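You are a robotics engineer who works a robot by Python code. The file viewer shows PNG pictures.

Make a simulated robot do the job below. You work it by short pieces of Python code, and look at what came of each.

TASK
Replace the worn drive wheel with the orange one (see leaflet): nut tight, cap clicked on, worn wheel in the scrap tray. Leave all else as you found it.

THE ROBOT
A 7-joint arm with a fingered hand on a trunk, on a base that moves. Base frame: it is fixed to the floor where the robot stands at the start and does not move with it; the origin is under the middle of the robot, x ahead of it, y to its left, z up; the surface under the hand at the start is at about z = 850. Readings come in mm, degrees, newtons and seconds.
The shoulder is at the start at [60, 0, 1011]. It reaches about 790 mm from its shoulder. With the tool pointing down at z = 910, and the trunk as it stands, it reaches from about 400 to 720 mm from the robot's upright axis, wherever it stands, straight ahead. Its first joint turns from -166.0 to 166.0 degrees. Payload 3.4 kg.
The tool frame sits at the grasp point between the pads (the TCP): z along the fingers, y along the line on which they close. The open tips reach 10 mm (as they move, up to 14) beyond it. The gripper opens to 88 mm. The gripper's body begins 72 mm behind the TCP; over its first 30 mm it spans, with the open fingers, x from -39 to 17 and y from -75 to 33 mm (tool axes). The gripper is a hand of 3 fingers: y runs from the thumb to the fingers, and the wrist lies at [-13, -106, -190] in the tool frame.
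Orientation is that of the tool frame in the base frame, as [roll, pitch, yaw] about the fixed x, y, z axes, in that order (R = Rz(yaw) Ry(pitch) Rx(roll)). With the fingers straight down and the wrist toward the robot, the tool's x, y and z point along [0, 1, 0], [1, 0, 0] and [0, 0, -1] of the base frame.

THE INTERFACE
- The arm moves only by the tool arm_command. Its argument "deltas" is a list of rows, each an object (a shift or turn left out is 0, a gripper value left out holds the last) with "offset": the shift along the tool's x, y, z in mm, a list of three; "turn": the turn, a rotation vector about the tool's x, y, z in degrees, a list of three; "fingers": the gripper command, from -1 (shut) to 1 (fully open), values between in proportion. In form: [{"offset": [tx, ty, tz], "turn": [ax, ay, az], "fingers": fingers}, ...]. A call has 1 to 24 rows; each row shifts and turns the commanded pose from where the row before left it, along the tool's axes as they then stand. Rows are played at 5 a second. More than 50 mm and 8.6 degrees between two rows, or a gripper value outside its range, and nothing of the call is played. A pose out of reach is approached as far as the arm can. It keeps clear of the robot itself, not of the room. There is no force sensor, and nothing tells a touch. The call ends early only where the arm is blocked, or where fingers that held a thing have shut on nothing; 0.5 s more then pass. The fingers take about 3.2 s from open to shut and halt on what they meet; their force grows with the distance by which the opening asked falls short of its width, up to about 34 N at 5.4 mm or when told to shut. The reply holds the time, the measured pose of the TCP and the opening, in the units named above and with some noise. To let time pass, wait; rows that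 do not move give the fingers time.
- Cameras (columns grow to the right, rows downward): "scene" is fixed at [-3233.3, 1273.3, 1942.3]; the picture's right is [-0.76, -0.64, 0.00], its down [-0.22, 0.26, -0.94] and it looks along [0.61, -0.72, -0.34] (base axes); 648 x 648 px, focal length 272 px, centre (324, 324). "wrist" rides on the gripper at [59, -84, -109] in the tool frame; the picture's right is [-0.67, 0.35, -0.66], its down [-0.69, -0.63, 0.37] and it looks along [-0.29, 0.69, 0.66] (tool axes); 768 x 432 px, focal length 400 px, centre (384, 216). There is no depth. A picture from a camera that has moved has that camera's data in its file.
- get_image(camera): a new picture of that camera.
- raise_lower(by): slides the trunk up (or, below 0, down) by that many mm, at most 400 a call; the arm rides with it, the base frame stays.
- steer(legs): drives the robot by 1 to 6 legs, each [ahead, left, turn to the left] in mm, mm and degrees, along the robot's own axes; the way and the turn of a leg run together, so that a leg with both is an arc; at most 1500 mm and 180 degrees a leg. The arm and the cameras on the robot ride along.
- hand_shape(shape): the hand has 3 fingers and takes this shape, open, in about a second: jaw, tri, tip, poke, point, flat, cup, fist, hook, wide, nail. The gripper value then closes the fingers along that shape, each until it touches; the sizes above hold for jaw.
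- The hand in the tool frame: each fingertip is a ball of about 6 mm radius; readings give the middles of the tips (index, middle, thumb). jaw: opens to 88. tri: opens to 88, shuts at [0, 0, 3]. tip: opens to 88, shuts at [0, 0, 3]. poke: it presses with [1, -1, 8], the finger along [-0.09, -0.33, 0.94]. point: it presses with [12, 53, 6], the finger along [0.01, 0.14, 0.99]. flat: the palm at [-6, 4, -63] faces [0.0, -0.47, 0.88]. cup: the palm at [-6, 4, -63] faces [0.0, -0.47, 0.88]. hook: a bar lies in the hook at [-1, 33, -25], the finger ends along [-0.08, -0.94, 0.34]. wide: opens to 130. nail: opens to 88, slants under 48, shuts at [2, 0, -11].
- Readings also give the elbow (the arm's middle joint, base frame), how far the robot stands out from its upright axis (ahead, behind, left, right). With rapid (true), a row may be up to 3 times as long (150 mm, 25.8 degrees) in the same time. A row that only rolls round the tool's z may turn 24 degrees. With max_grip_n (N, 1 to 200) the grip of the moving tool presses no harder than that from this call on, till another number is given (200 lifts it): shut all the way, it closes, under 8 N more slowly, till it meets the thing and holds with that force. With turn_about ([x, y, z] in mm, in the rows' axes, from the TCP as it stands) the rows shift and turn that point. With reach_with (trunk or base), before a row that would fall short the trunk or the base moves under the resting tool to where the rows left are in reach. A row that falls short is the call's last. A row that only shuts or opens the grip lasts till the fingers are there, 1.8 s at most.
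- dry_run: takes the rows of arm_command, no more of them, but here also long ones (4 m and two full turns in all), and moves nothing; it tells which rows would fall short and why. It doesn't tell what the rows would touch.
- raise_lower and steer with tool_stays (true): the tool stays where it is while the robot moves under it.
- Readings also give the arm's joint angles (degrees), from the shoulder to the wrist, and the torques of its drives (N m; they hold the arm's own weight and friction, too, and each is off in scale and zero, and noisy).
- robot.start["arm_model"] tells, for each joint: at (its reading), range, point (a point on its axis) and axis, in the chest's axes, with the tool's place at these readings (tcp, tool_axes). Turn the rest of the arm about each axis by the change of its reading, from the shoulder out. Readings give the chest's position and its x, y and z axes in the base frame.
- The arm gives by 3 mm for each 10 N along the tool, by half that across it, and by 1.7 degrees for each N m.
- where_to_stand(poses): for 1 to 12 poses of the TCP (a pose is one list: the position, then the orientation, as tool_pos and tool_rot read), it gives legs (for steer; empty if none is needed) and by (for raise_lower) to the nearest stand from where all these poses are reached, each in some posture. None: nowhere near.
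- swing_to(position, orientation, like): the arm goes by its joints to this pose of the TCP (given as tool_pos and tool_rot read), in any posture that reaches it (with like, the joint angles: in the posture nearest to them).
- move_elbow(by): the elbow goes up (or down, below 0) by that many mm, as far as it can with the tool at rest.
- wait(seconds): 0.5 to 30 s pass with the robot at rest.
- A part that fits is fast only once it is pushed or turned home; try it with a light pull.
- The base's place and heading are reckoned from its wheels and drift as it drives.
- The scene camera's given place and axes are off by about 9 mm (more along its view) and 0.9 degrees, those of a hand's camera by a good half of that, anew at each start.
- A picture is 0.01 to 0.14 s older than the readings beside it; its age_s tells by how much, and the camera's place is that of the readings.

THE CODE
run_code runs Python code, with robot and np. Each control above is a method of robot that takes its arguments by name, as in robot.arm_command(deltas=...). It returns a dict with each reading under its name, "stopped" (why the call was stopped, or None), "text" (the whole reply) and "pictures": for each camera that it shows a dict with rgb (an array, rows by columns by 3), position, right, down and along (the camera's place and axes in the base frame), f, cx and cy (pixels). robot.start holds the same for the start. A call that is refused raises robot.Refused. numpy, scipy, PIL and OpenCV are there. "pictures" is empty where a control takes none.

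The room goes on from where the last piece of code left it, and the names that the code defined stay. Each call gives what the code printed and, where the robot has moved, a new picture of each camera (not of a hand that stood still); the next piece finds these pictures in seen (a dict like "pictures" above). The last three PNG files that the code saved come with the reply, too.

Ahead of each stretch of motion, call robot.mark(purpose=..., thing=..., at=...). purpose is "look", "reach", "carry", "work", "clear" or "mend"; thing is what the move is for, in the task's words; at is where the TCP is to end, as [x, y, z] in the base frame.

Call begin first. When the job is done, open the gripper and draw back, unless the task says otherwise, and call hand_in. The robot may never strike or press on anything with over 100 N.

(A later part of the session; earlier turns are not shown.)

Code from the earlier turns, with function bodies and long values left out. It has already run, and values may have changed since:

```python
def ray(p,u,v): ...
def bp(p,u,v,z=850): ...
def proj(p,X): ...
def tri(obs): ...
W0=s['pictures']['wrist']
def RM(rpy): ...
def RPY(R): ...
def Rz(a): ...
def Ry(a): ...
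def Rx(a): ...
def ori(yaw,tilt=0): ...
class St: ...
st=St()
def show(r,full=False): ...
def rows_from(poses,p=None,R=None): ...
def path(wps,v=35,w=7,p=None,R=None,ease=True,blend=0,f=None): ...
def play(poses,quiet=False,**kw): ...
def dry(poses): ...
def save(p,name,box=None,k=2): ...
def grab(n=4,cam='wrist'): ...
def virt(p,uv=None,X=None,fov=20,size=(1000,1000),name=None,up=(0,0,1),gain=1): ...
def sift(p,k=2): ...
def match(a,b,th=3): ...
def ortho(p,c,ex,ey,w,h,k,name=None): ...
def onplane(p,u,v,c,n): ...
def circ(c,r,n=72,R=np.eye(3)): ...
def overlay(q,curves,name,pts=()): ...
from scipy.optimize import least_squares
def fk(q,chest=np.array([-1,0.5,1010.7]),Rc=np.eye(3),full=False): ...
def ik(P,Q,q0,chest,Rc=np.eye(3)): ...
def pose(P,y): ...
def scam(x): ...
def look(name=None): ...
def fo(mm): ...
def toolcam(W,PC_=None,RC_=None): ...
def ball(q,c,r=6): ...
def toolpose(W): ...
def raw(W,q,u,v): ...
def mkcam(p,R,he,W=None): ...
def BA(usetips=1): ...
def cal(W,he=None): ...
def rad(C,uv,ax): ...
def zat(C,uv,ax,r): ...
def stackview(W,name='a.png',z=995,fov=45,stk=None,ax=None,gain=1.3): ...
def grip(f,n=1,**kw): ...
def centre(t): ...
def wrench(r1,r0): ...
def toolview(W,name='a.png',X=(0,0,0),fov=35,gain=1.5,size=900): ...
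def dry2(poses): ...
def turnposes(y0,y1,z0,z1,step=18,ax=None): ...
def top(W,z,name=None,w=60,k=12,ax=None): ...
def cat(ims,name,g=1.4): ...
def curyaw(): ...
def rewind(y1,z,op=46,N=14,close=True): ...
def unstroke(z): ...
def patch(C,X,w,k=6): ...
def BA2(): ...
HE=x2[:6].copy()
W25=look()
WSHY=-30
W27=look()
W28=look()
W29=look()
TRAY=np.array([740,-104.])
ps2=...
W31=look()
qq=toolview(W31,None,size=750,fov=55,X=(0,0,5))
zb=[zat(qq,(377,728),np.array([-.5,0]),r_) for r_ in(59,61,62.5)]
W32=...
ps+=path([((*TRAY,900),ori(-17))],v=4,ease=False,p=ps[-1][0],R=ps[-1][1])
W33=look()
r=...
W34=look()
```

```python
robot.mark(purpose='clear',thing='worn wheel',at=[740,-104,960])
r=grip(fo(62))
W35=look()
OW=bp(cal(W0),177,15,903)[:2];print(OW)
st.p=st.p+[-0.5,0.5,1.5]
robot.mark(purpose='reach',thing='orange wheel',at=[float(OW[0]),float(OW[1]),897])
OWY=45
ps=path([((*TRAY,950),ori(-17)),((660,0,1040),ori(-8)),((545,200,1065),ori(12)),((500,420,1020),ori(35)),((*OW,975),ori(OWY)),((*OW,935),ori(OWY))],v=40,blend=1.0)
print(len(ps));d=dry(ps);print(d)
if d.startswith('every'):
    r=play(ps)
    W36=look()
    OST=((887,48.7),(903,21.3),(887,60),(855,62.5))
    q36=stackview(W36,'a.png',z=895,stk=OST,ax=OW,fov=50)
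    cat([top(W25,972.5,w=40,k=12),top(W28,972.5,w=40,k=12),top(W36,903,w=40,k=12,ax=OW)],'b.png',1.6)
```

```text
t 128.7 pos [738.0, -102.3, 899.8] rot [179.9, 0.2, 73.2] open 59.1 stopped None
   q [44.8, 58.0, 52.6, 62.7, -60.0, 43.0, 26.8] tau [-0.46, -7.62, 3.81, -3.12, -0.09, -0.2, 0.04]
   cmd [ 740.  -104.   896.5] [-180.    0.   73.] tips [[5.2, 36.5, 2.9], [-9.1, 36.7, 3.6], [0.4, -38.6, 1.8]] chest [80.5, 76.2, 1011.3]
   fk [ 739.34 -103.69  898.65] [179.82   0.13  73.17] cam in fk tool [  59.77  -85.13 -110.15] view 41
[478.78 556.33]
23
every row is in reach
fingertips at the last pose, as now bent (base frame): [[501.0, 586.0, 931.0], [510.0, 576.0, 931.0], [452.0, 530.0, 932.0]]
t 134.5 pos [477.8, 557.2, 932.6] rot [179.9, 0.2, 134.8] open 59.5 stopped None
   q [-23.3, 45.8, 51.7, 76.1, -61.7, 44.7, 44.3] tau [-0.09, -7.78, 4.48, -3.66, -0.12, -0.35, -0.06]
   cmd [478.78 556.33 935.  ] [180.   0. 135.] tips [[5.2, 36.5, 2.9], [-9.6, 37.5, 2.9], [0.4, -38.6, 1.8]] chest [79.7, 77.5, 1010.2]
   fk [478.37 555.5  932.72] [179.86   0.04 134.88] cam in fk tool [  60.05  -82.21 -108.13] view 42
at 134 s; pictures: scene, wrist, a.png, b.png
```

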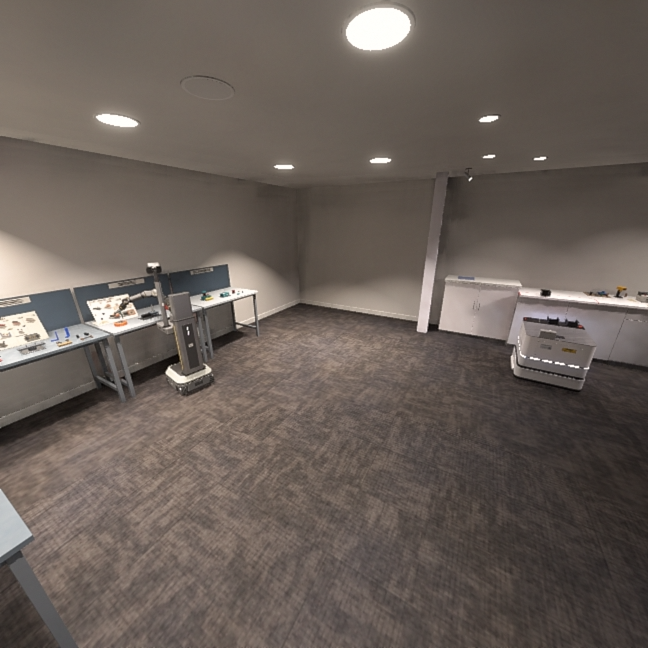

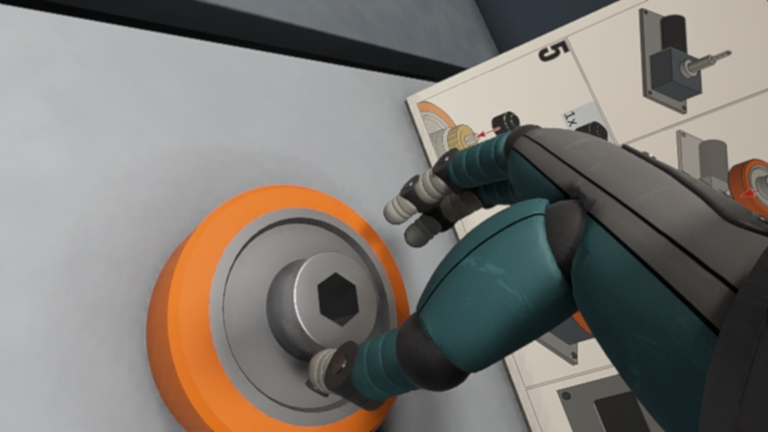

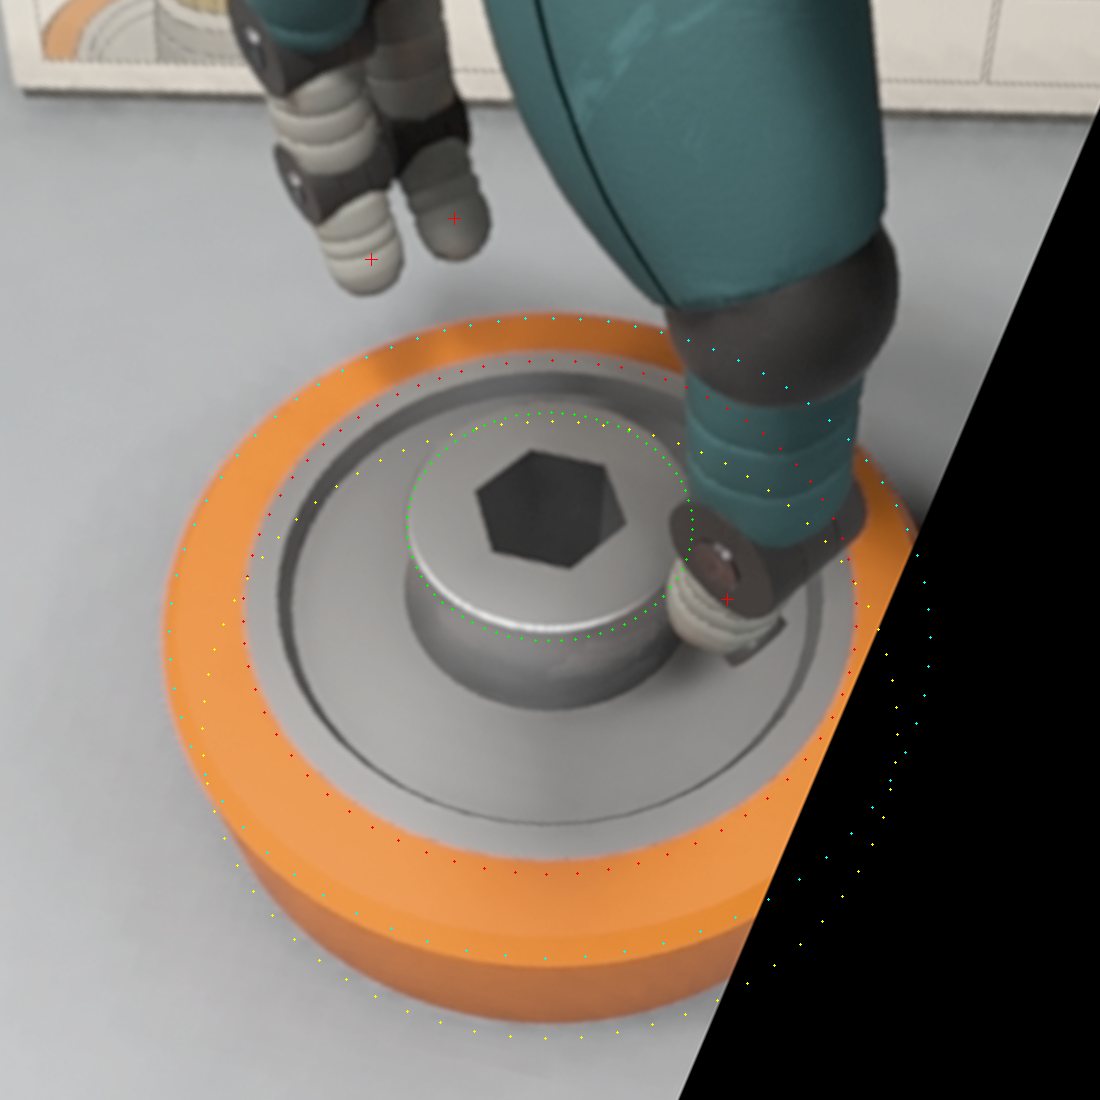

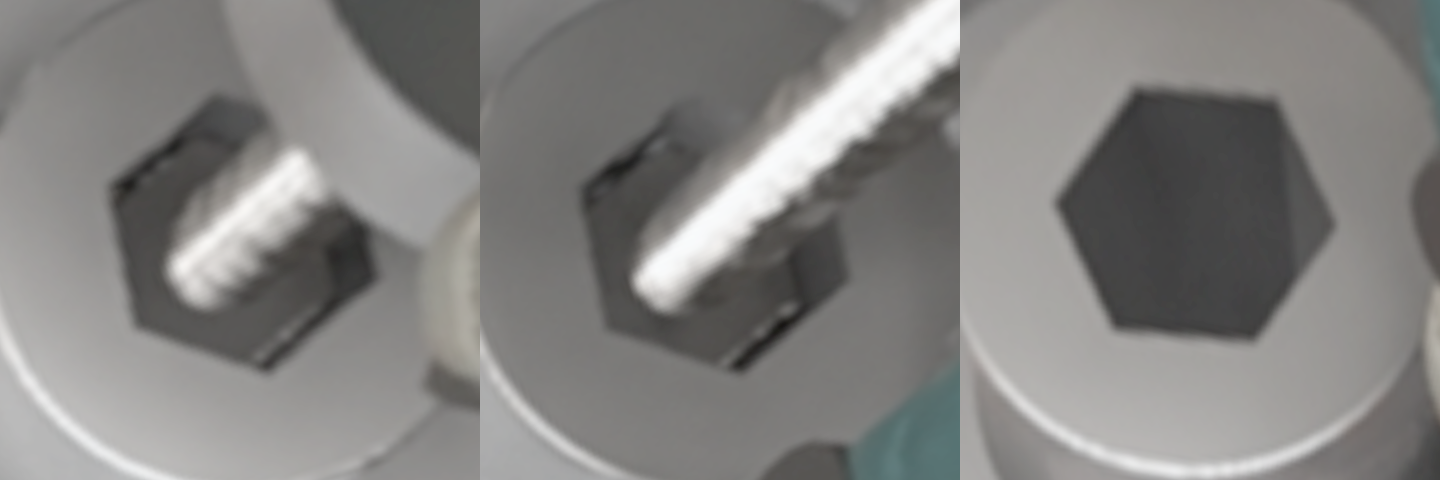

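```python
print(toolpose(W36)[0]);st.p=toolpose(W36)[0]
OW=np.array([481.8,556.8]);OWY=59
robot.mark(purpose='reach',thing='orange wheel',at=[481.8,556.8,896.5])
ps=path([((*OW,915),ori(OWY-3)),((*OW,896.5),ori(OWY))],v=9,w=6)
r=play(ps+[[ps[-1][0],ps[-1][1],-1]],max_grip_n=20);print(centre(r['fingertips']))
W37=look()
cat([toolview(W,None,size=750,fov=55,X=(0,0,5))['rgb'] for W in(W29,W37)],'b.png',1)
```

```text
[478.38 557.27 932.24]
t 138.0 pos [482.7, 555.6, 897.1] rot [180.0, 0.2, 149.0] open 35.0 stopped None
   q [-17.6, 52.1, 56.2, 77.2, -59.4, 38.2, 26.0] tau [0.62, -7.72, 4.54, -3.55, -0.21, -0.07, -0.09]
   cmd [481.8 556.8 896.5] [-180.    0.  149.] tips [[4.9, 24.6, 3.7], [-10.1, 22.8, 3.4], [-0.5, -25.3, 2.6]] chest [79.8, 77.9, 1010.2]
[ 0.26 -0.14 25.17]
   fk [482.07 554.41 899.53] [179.88  -0.   149.07] cam in fk tool [  59.92  -82.2  -107.64] view 43
at 138 s; pictures: scene, wrist, b.png
```

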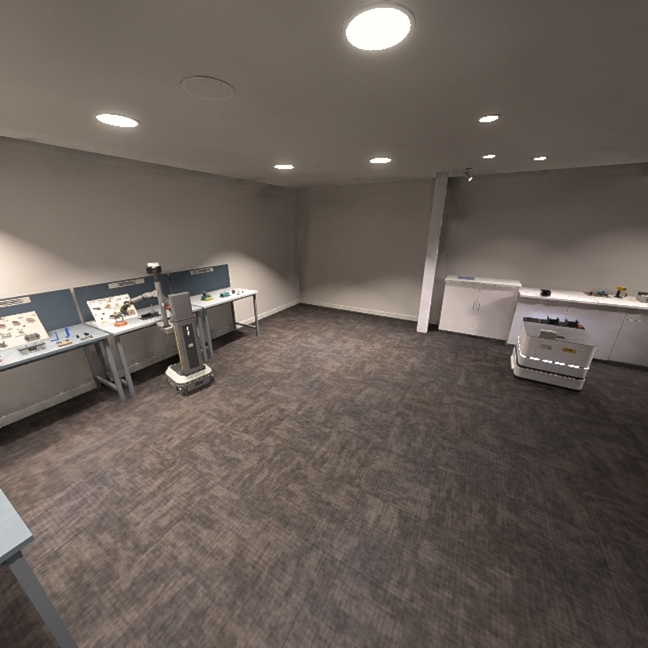

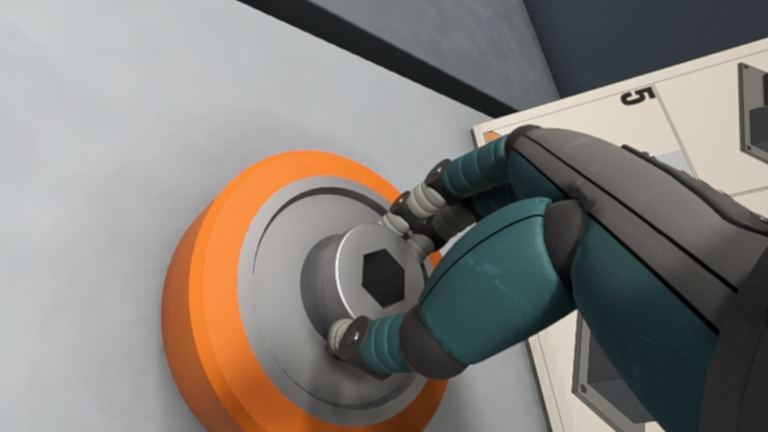

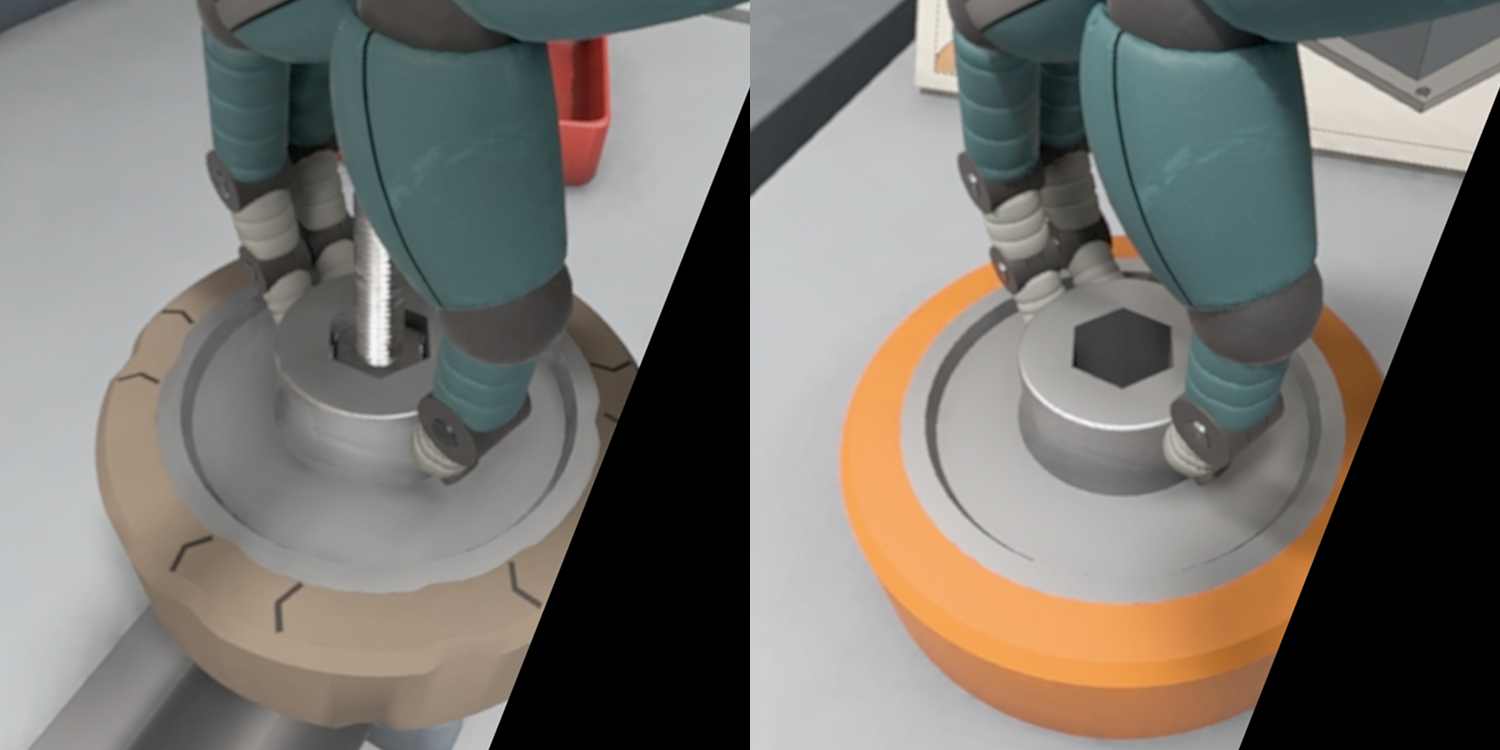

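```python
robot.mark(purpose='carry',thing='orange wheel',at=[548,185,968])
ps=path([((*OW,910),ori(OWY))],v=6,ease=False)
ps+=path([((485,545,975),ori(OWY-4)),((520,370,1072),ori(22)),((548,185,1072),ori(-15))],v=26,w=6,blend=1.5,p=ps[-1][0],R=ps[-1][1])
print(len(ps));d=dry2(ps[2:]);print(d)
if d.startswith('every'):
    r=play(ps)
    W38=look();print(toolpose(W38)[0],toolpose(W31)[0])
    cat([toolview(W,None,size=750,fov=55,X=(0,0,5))['rgb'] for W in(W31,W38)],'b.png',1)
```

```text
23
every row is in reach
fingertips at the last pose, as now bent (base frame): [[574.0, 183.0, 1070.0], [568.0, 169.0, 1071.0], [524.0, 191.0, 1072.0]]
t 143.3 pos [548.5, 184.4, 1074.5] rot [179.9, 0.1, 74.9] open 32.5 stopped None
   q [45.9, -10.4, 61.4, 102.6, -12.8, 51.2, 38.0] tau [-0.74, -2.29, -2.41, -7.62, -0.41, -0.78, 0.02]
   cmd [ 548.  185. 1072.] [180.   0.  75.] tips [[5.8, 24.3, 4.0], [-9.1, 22.9, 3.4], [-0.1, -25.2, 2.5]] chest [78.9, 77.4, 1010.6]
   fk [ 548.72  183.13 1073.04] [-179.99   -0.02   74.95] cam in fk tool [  61.15  -83.78 -110.53] view 44
[ 549.04  184.71 1074.61] [ 548.62  185.65 1072.8 ]
at 143 s; pictures: scene, wrist, b.png
```

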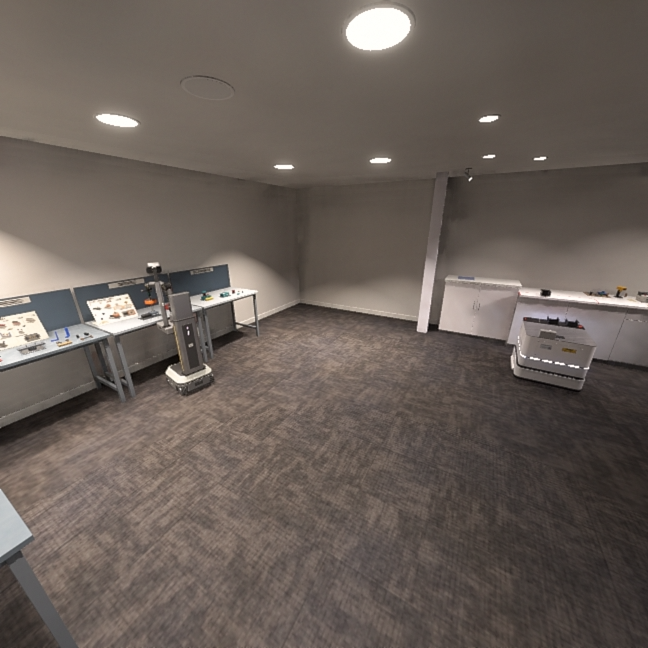

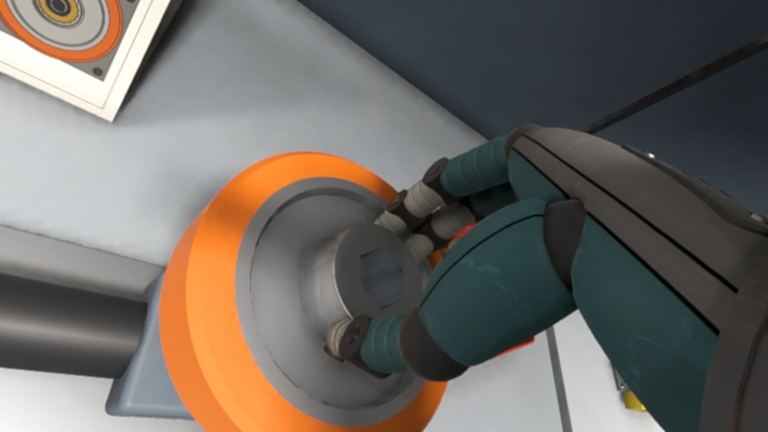

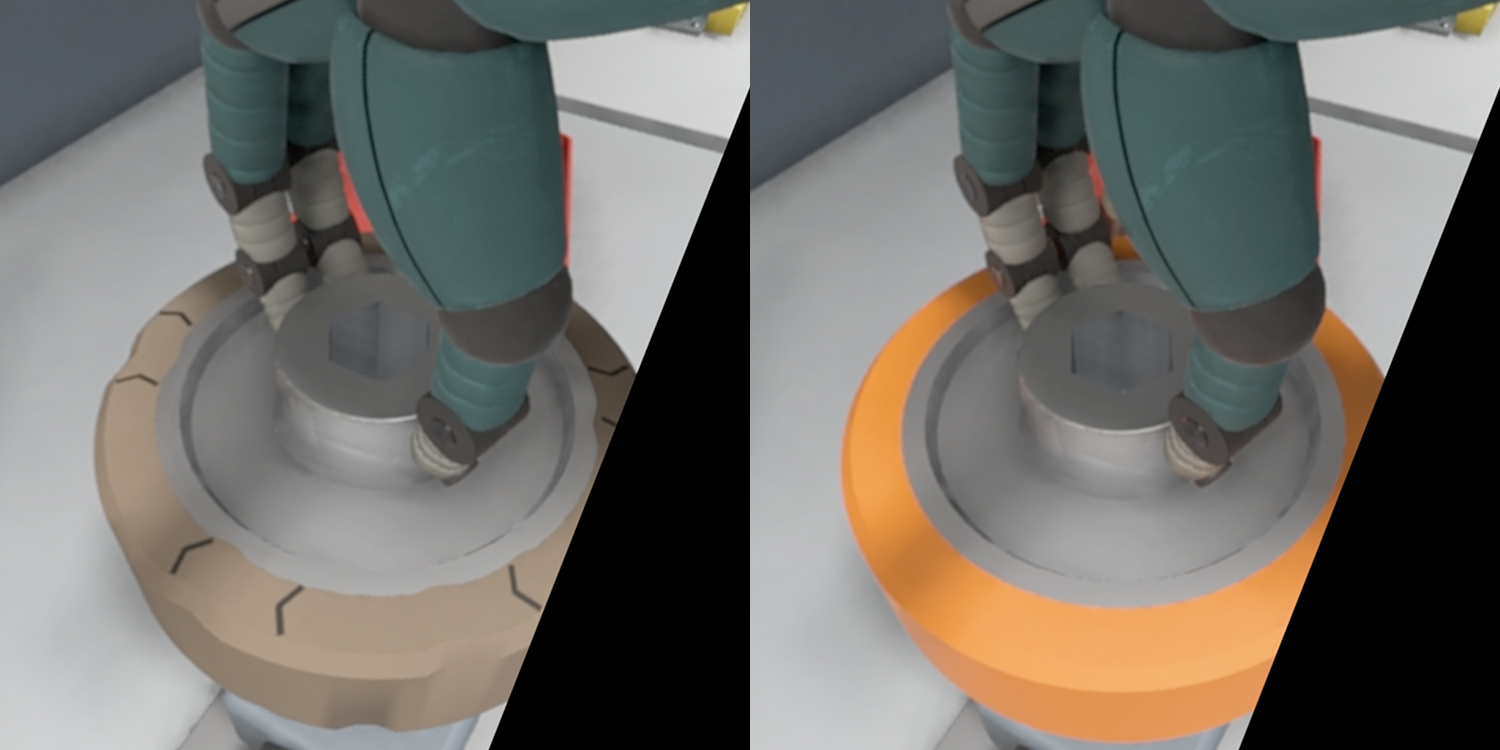

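```python
from scipy.ndimage import map_coordinates,gaussian_filter1d
def TC(W): return mkcam(np.zeros(3),np.eye(3),HE,W)
def edgepts(C,chan,c,r,w=3,sign=0,angs=None,R=np.eye(3),minmag=0):
    pts=[];ts=np.linspace(-w,w,int(w*20)+1)
    for a in (np.arange(0,360,3) if angs is None else angs):
        d=R@np.array([np.cos(np.radians(a)),np.sin(np.radians(a)),0])
        uv=proj(C,np.asarray(c,float)+(r+ts)[:,None]*d)
        if uv[:,0].min()<2 or uv[:,0].max()>765 or uv[:,1].min()<2 or uv[:,1].max()>429: continue
        g=np.gradient(gaussian_filter1d(map_coordinates(chan,[uv[:,1]-.5,uv[:,0]-.5],order=1),3,mode='nearest'))*10
        g=abs(g) if sign==0 else g*sign;i=g.argmax()
        if 2<i<len(ts)-3 and g[i]>minmag: pts.append((*uv[i],g[i],a))
    return np.array(pts)
def circres(C,pts,c,n,r):
    out=[]
    for u,v in pts[:,:2]: out.append(np.linalg.norm(onplane(C,u,v,c,n)-c)-r)
    return np.array(out)
def nrm(a,b): 
    n=np.array([np.tan(np.radians(a)),np.tan(np.radians(b)),1]);return n/np.linalg.norm(n)
def wheelpose(W,c0=(0,-1,11),r=48.8):
    C=TC(W);im=W['rgb'].astype(float);ch=im[...,0]-im[...,2];c=np.array(c0,float)
    for w in(4,2):
        pts=edgepts(C,ch,c,r,w,1,minmag=25)
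        o=least_squares(lambda x:circres(C,pts,x[:3],nrm(*x[3:5]),r),[*c,0,0],loss='cauchy',f_scale=.15);c=o.x[:3]
    return o.x,len(pts),np.median(abs(o.fun))
for W,c0 in((W36,(-2,2,46)),(W37,(0,-1,11)),(W38,(0,-1,11))):
    x,n,e=wheelpose(W,c0);p,R=toolpose(W);print(x,n,round(e,2),'base',p+R@x[:3],np.degrees(R@nrm(*x[3:5]))[:2])
def hextop(W,c,n):
    ex=np.array([1,0,0.]);ex-=n*(ex@n);ex/=np.linalg.norm(ex);ey=np.cross(n,ex)
    return ortho(TC(W),c,ex,ey,40,40,12)
ims=[hextop(W32,np.array([-1,0,-4.5]),nrm(0,0))]
for W in(W37,W38):
    x=wheelpose(W)[0];n=nrm(*x[3:5]);ims.append(hextop(W,x[:3]-16*n,n))
cat([np.clip((i.astype(float)-np.percentile(i,2))/(np.percentile(i,90)-np.percentile(i,2)),0,1)*255 for i in ims],'a.png',1)
```

```text
[-1.94  1.16 44.88 -0.16 -0.06] 94 0.03 base [480.7  556.73 887.37] [ 0.23 -0.14]
[ 0.96 -0.63 10.76 -0.19 -0.03] 78 0.03 base [481.33 555.81 886.84] [ 0.2  -0.13]
[ 1.17 -0.85 11.53 -0.79  0.11] 75 0.04 base [ 548.53  186.05 1063.08] [-0.04 -0.83]
at 143 s; pictures: a.png
```

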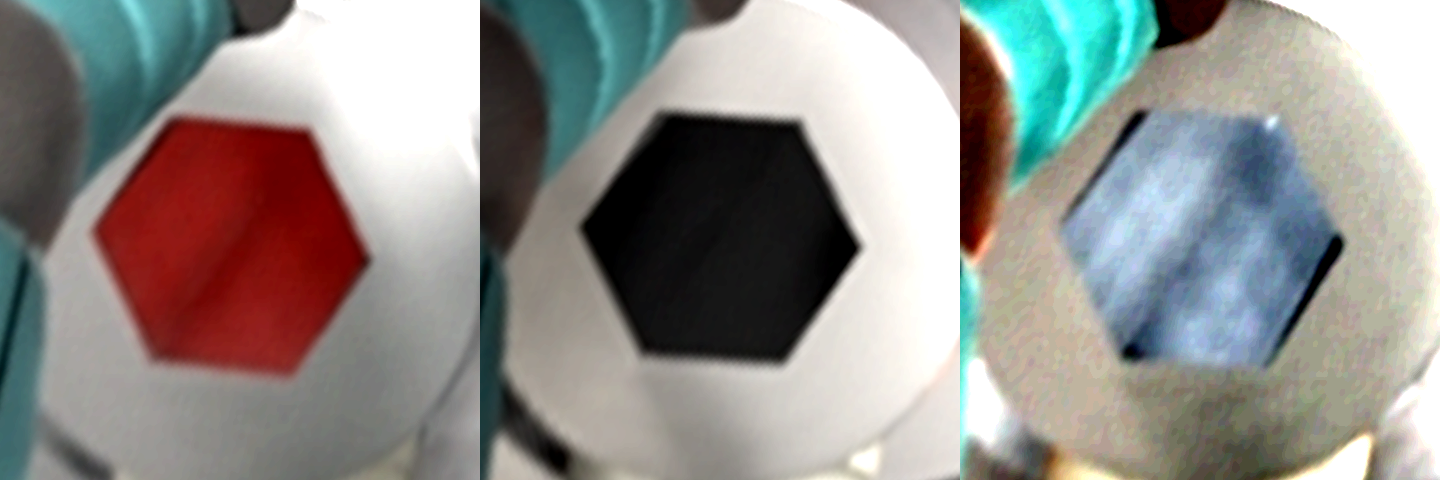

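```python
st.p=st.p+[0.8,-0.3,2.2]
TW=np.array([548.5,183.8])
r=play(path([((*TW,1060),ori(-14.8)),((*TW,1020),ori(-14.8))],v=10))
W39=look();x=wheelpose(W39)[0];p,R=toolpose(W39);print(x,'bottom',p+R@(x[:3]+35*nrm(x[3]+.2,x[4])),wrench(r,W38['r']))
toolview(W39,'b.png',size=750,fov=55,X=(0,0,5));
```

```text
t 145.3 pos [547.2, 184.0, 1018.9] rot [179.9, 0.1, 75.0] open 32.5 stopped None
   q [47.7, -8.4, 65.3, 111.3, -18.6, 42.3, 45.0] tau [-0.04, -1.89, -1.42, -7.75, -0.5, -0.72, 0.07]
   cmd [ 548.5  183.8 1020. ] [180.    0.   75.2] tips [[5.8, 24.3, 4.0], [-9.1, 22.9, 3.4], [-0.1, -25.2, 2.5]] chest [78.9, 77.4, 1010.6]
   fk [ 548.6   181.98 1019.09] [179.94  -0.05  74.97] cam in fk tool [  60.53  -84.13 -108.96] view 45
[ 1.24 -0.86 11.53 -0.73  0.12] bottom [547.61 184.73 972.5 ] (array([-0.14,  0.06, -0.04]), array([-0.12,  0.06, -0.02, -0.03]))
at 145 s; pictures: scene, wrist, b.png
```

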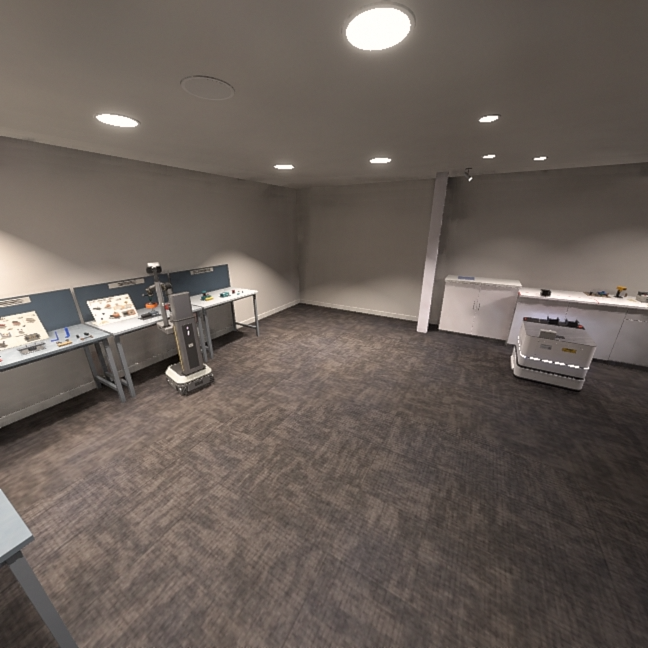

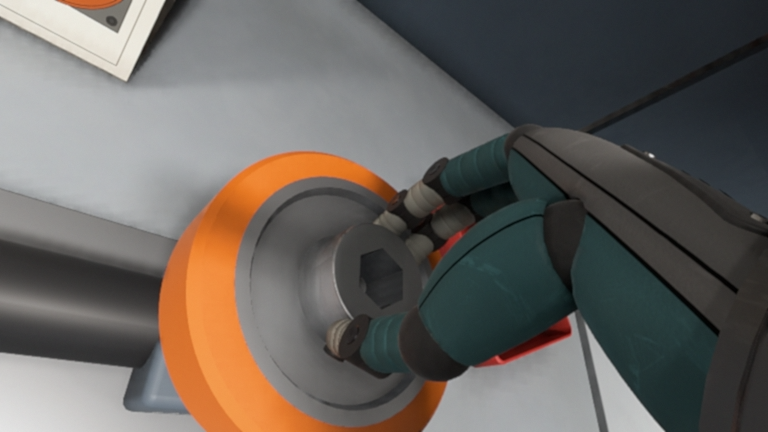

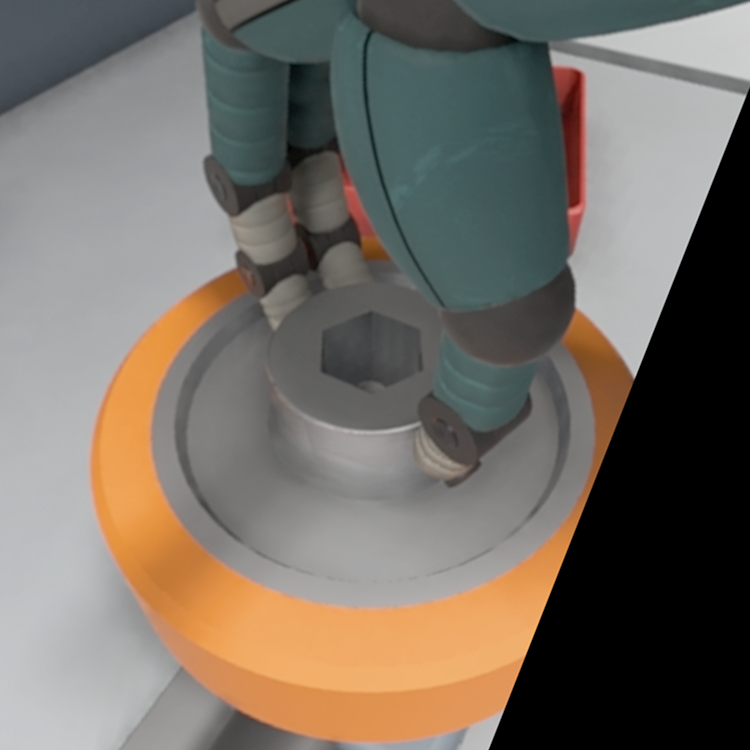

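```python
r=play(path([((548.7,183.8,1010),ori(-14.7))],v=2.5,ease=False))
W40=look();x=wheelpose(W40)[0];p,R=toolpose(W40);F=wrench(r,W39['r'])[0];print(x,'bottom',p+R@(x[:3]+35*nrm(x[3]+.2,x[4])),F)
toolview(W40,'b.png',size=750,fov=55,X=(0,0,5));
```

```text
t 146.9 pos [546.8, 182.5, 1010.0] rot [179.9, 0.2, 75.4] open 32.5 stopped None
   q [48.1, -7.8, 65.9, 112.8, -19.9, 40.6, 45.9] tau [-0.54, -2.4, -2.23, -7.32, -0.52, -0.61, -0.03]
   cmd [ 548.7  183.8 1010. ] [180.    0.   75.3] tips [[5.8, 24.3, 4.0], [-9.1, 22.9, 3.4], [1.2, -26.4, 1.7]] chest [79.0, 77.5, 1010.6]
   fk [ 548.41  180.68 1009.51] [179.94   0.05  75.4 ] cam in fk tool [  61.95  -85.08 -110.44] view 46
[ 1.73 -0.91 11.61  1.11  0.05] bottom [547.29 185.67 963.91] [-0.55 -0.67  0.08]
at 147 s; pictures: scene, wrist, b.png
```

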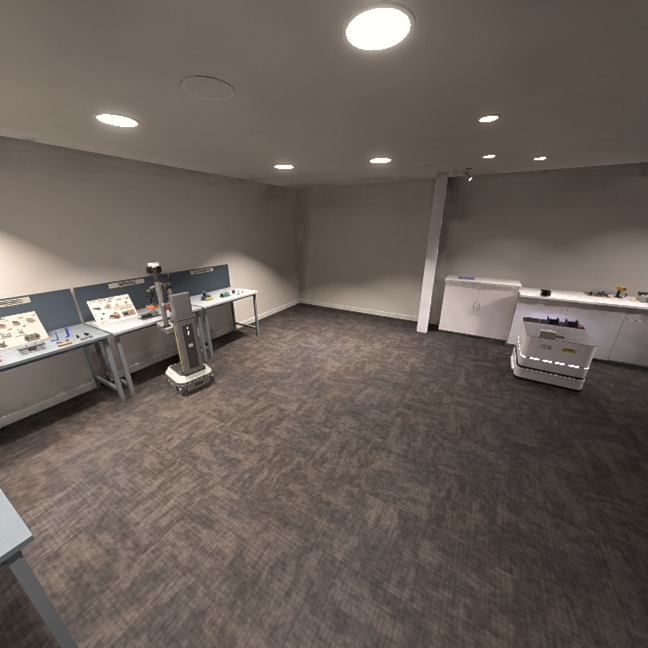

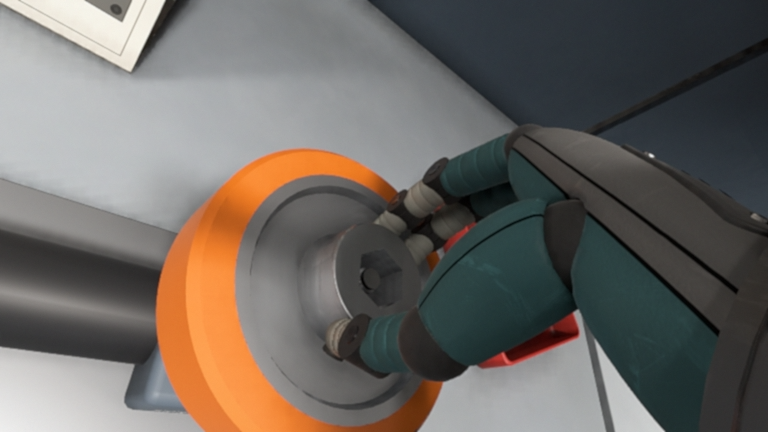

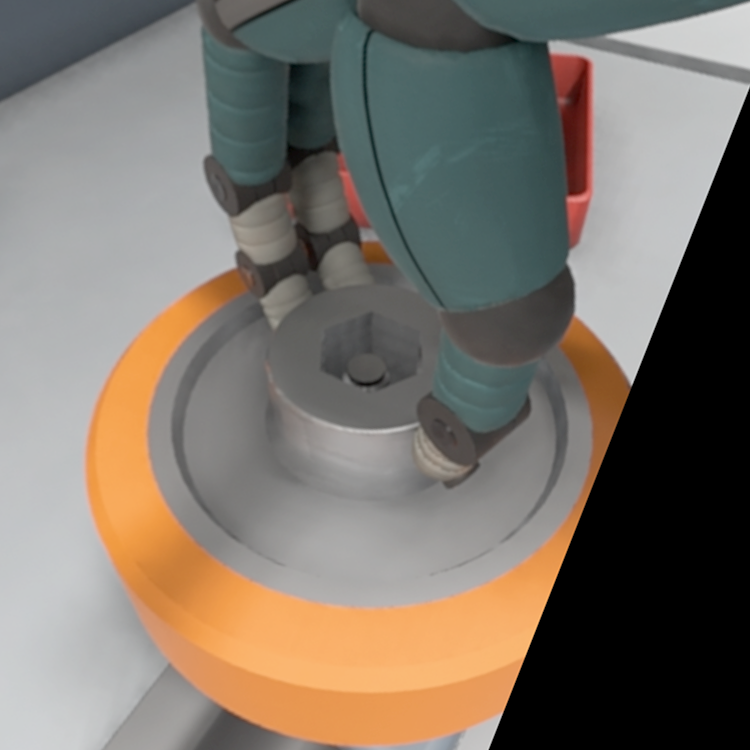

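```python
TW=np.array([549.3,184.9])
def wstate(W):
    x=wheelpose(W)[0];p,R=toolpose(W);F=wrench(W['r'],W39['r'])[0];print(x,'top',p+R@x[:3],F);return F
r=play(path([((*TW,1004),ori(-14.8)),((*TW,998),ori(-14.8))],v=4,ease=False))
W41=look();F=wstate(W41)
if F[2]>-4:
    ps=path([((*TW,974),ori(-14.8))],v=6,ease=False);ps+=path([((*TW,966),ori(-14.8))],v=3,ease=False,p=ps[-1][0],R=ps[-1][1])
    r=play(ps)
    W41=look();F=wstate(W41)
cat([toolview(W,None,size=750,fov=55,X=(0,0,5))['rgb'] for W in(W29,W41)],'b.png',1)
```

```text
t 148.3 pos [548.4, 183.7, 997.8] rot [179.9, 0.3, 75.4] open 32.5 stopped None
   q [49.4, -6.2, 68.5, 114.2, -23.6, 39.3, 49.6] tau [-0.73, -2.3, -1.47, -7.13, -0.44, -0.71, 0.05]
   cmd [549.3 184.9 998. ] [180.    0.   75.2] tips [[5.8, 24.3, 4.0], [-9.1, 22.9, 3.4], [1.2, -26.4, 1.7]] chest [78.9, 77.4, 1010.6]
   fk [548.07 182.69 997.38] [179.97   0.16  75.46] cam in fk tool [  60.17  -84.3  -110.63] view 47
[ 1.47 -0.93 11.51 -0.45  0.11] top [547.74 185.36 986.94] [-0.1   0.31 -0.89]
t 150.2 pos [549.6, 183.8, 968.4] rot [179.9, 0.2, 75.4] open 32.7 stopped None
   q [50.8, 1.2, 73.2, 117.4, -38.7, 37.6, 62.8] tau [-0.66, -1.46, 0.21, -5.81, -0.43, -0.32, 0.06]
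   cmd [549.3 184.9 966. ] [180.    0.   75.2] tips [[5.8, 24.3, 4.0], [-9.1, 22.9, 3.4], [-0.5, -26.2, 1.4]] chest [78.4, 77.2, 1010.8]
   fk [549.8  181.8  966.75] [179.98   0.12  75.29] cam in fk tool [  60.57  -85.4  -110.4 ] view 48
[ 1.32 -1.16 11.02 -0.1  -0.1 ] top [548.53 185.3  957.3 ] [-2.85  0.52 -1.8 ]
at 150 s; pictures: scene, wrist, b.png
```

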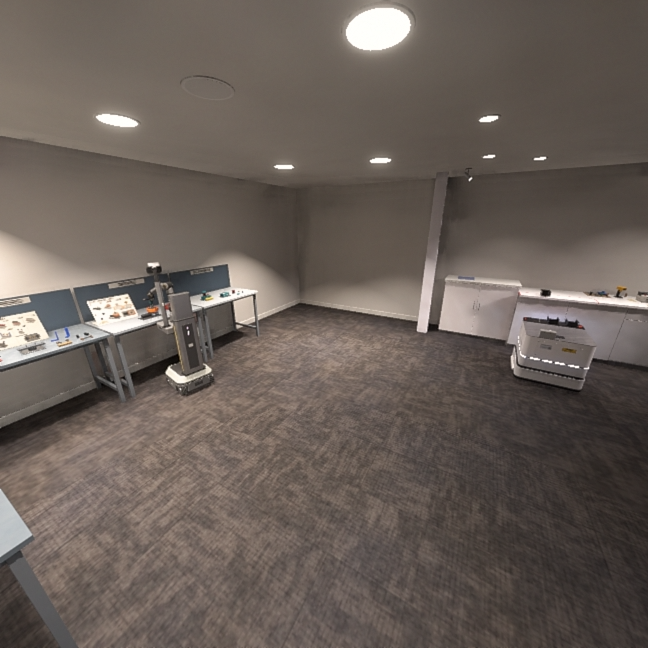

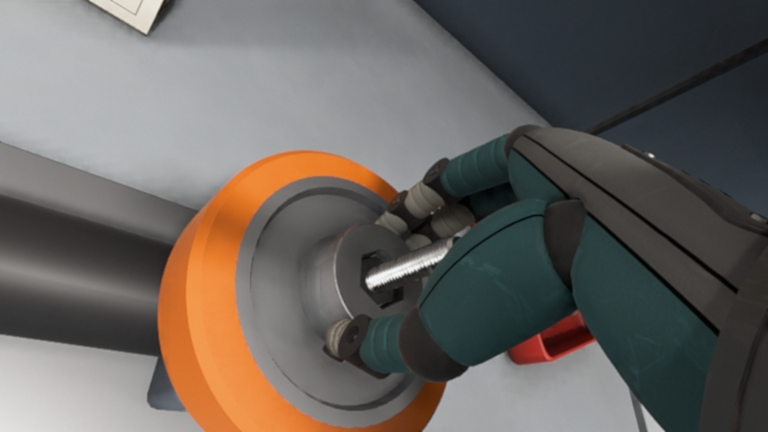

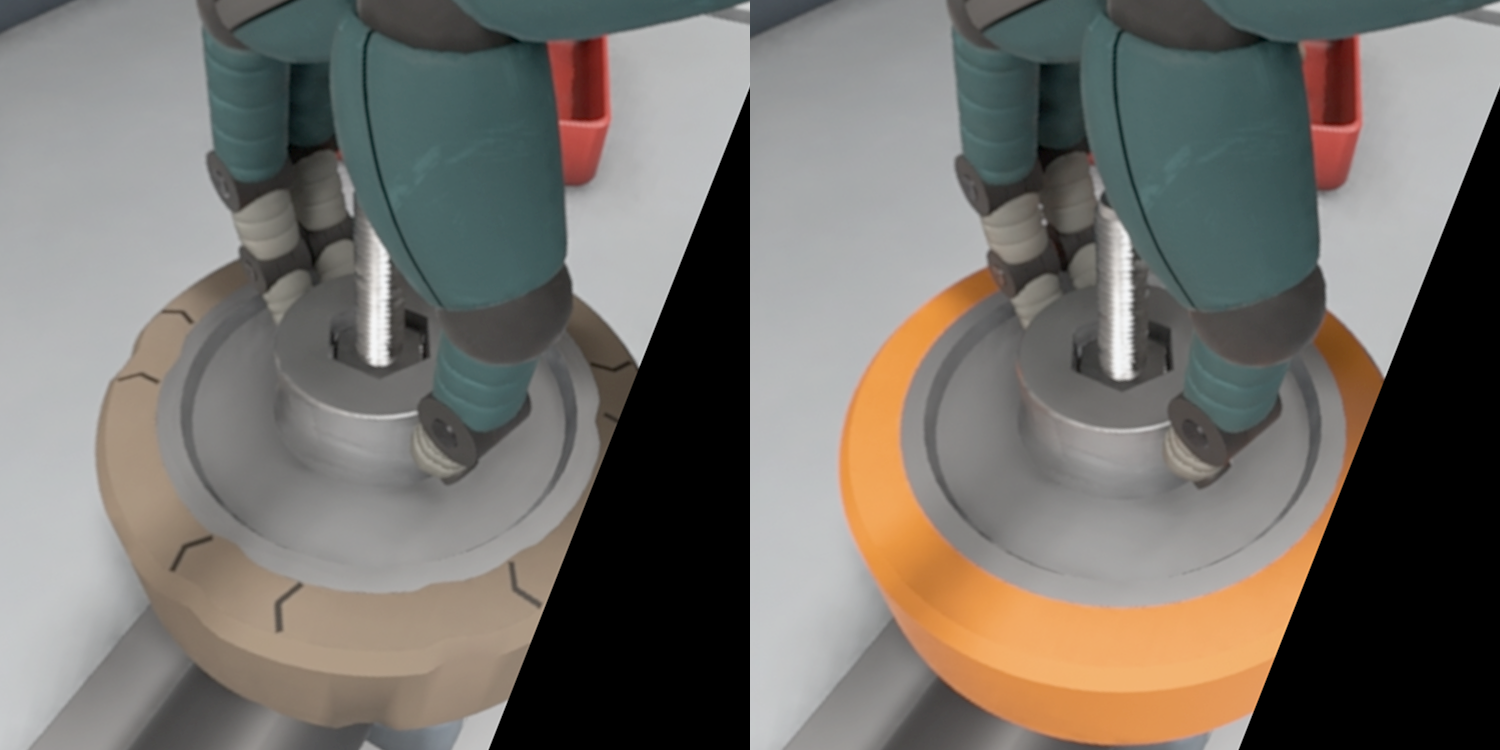

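```python
robot.mark(purpose='work',thing='orange wheel',at=[548.8,185,967])
r=play([[np.array([548.8,185.1,963]),ori(-14.8),None]])
W42=look();wstate(W42)
robot.mark(purpose='clear',thing='orange wheel',at=[548.5,185,1040])
P=np.array([548.5,185.1,967]);r=play([[P,ori(-14.8),None],[P,ori(-14.8),fo(58)]])
W43=look();wstate(W43)
# where the washer lies
def flatpose(W,c0,r,sign,chan=None,w=2.5,minmag=4,level=True,angs=None):
    C=TC(W);ch=W['rgb'].astype(float).mean(2) if chan is None else chan;c=np.array(c0,float)
    for ww in(w,1.2):
        pts=edgepts(C,ch,c,r,ww,sign,minmag=minmag,angs=angs)
        o=least_squares(lambda x:np.r_[circres(C,pts,x[:3],nrm(*x[3:5]),r),x[3:5]*(10 if level else .001)],[*c,0,0],loss='cauchy',f_scale=.15);c=o.x[:3]
    return o.x,len(pts),np.median(abs(o.fun))
x=flatpose(W27,(1,-1.5,2),20.7,1);p,R=toolpose(W27);print(x,p+R@x[0][:3])
q=toolview(W27,None);overlay(q,[circ(x[0][:3],20.7),circ(x[0][:3],5.5),circ(x[0][:3]+[0,0,8],20.7)],'a.png')
```

```text
t 150.9 pos [548.3, 183.7, 967.0] rot [179.8, 0.2, 75.3] open 33.1 stopped None
   q [50.5, 1.5, 73.2, 117.5, -39.4, 37.5, 63.5] tau [-0.93, -0.53, 0.42, -2.22, 0.12, 0.26, -0.08]
   cmd [548.8 185.1 963. ] [180.    0.   75.2] tips [[5.0, 23.8, 3.3], [-9.1, 22.9, 3.4], [-0.5, -26.2, 1.4]] chest [80.6, 76.0, 1011.1]
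   fk [549.91 183.27 965.96] [179.88  -0.01  75.41] cam in fk tool [  59.    -85.71 -110.72] view 49
[ 0.92 -1.12 10.22 -0.18 -0.2 ] top [547.44 184.77 957.17] [-4.84  0.79 -9.33]
t 152.3 pos [547.3, 184.4, 965.8] rot [179.9, 0.2, 75.4] open 59.1 stopped None
   q [50.7, 0.8, 73.2, 117.8, -38.4, 37.2, 62.8] tau [-0.24, -1.2, 0.0, -4.69, -0.23, -0.19, -0.05]
   cmd [548.5 185.1 967. ] [180.    0.   75.2] tips [[4.6, 36.5, 3.7], [-8.9, 34.6, 2.4], [0.3, -35.9, 2.8]] chest [80.8, 76.1, 1010.9]
   fk [548.33 183.21 965.45] [179.96   0.1   75.47] cam in fk tool [  60.26  -84.72 -110.92] view 50
[ 1.27  0.26  9.23 -0.03 -0.15] top [548.2  185.61 957.38] [-2.69  0.4  -4.93]
(array([ 2.33, -3.36,  0.86, -0.  , -0.  ]), 53, np.float64(0.058314371781349905)) [ 521.8  -156.83  861.69]
at 152 s; pictures: scene, wrist, a.png
```

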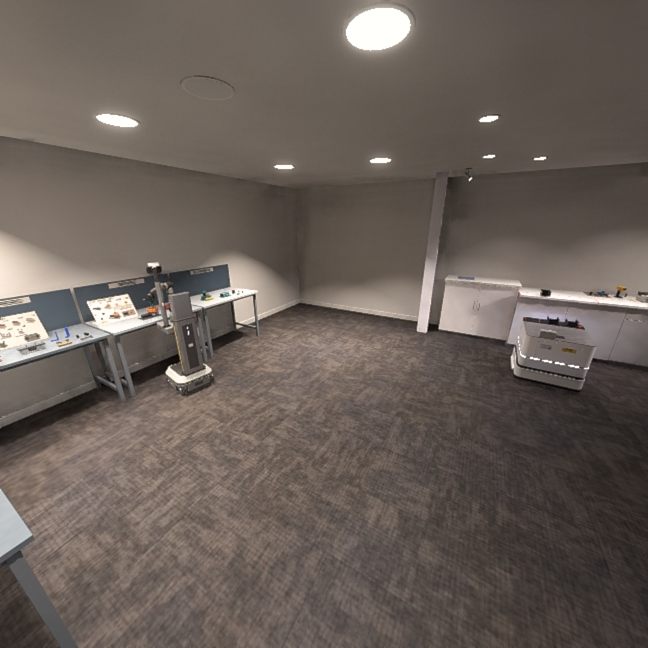

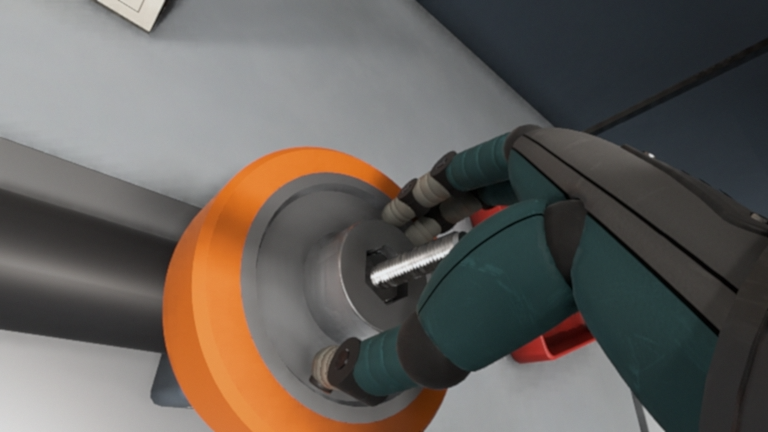

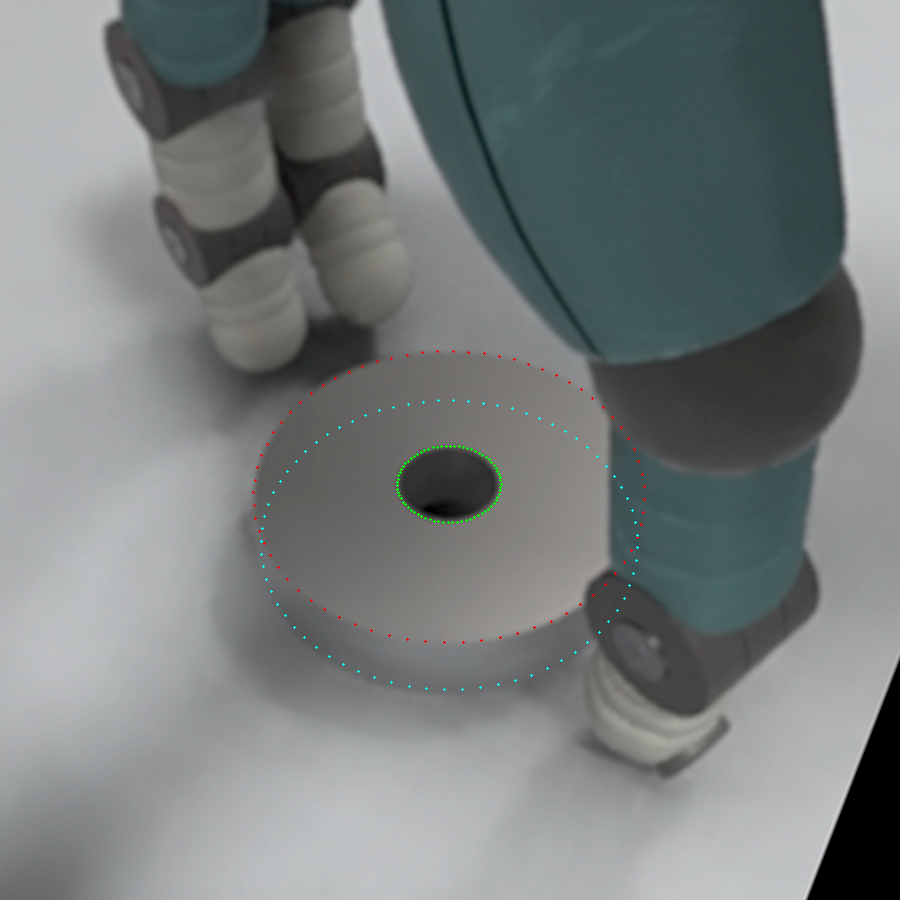

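```python
WSH=np.array([522.6,-158.2])
robot.mark(purpose='reach',thing='washer',at=[522.6,-158.2,861])
ps=path([((548.5,185,1040),ori(-15)),((538,50,1030),ori(-20)),((*WSH,920),ori(WSHY)),((*WSH,872),ori(WSHY))],v=32,blend=.8)
ps+=path([((*WSH,861),ori(WSHY))],v=6,ease=False,p=ps[-1][0],R=ps[-1][1])
r=play(ps)
W44=look()
x=flatpose(W44,(0,0,1),21,1,w=3.5);p,R=toolpose(W44);print(x,p,p+R@x[0][:3])
q=toolview(W44,None);overlay(q,[circ(x[0][:3],21),circ(x[0][:3],5.4),circ(x[0][:3]+[0,0,8],21)],'a.png')
```

```text
t 157.4 pos [522.7, -159.2, 862.7] rot [-179.9, 0.0, 59.8] open 58.0 stopped None
   q [47.0, 16.4, 13.9, 120.2, -8.8, 7.0, 3.5] tau [-0.43, -5.51, 0.14, -3.79, -0.06, -0.39, 0.02]
   cmd [ 522.6 -158.2  861. ] [180.   0.  60.] tips [[5.0, 34.5, 3.9], [-8.9, 34.6, 2.4], [0.3, -35.9, 2.8]] chest [80.9, 75.6, 1010.9]
   fk [ 523.71 -160.25  861.  ] [-179.93    0.08   59.89] cam in fk tool [  59.88  -86.28 -109.68] view 51
(array([ 1.04,  0.01,  2.75, -0.  ,  0.  ]), 46, np.float64(0.04313083901414494)) [ 522.43 -158.71  862.14] [ 522.96 -157.82  859.39]
at 157 s; pictures: scene, wrist, a.png
```

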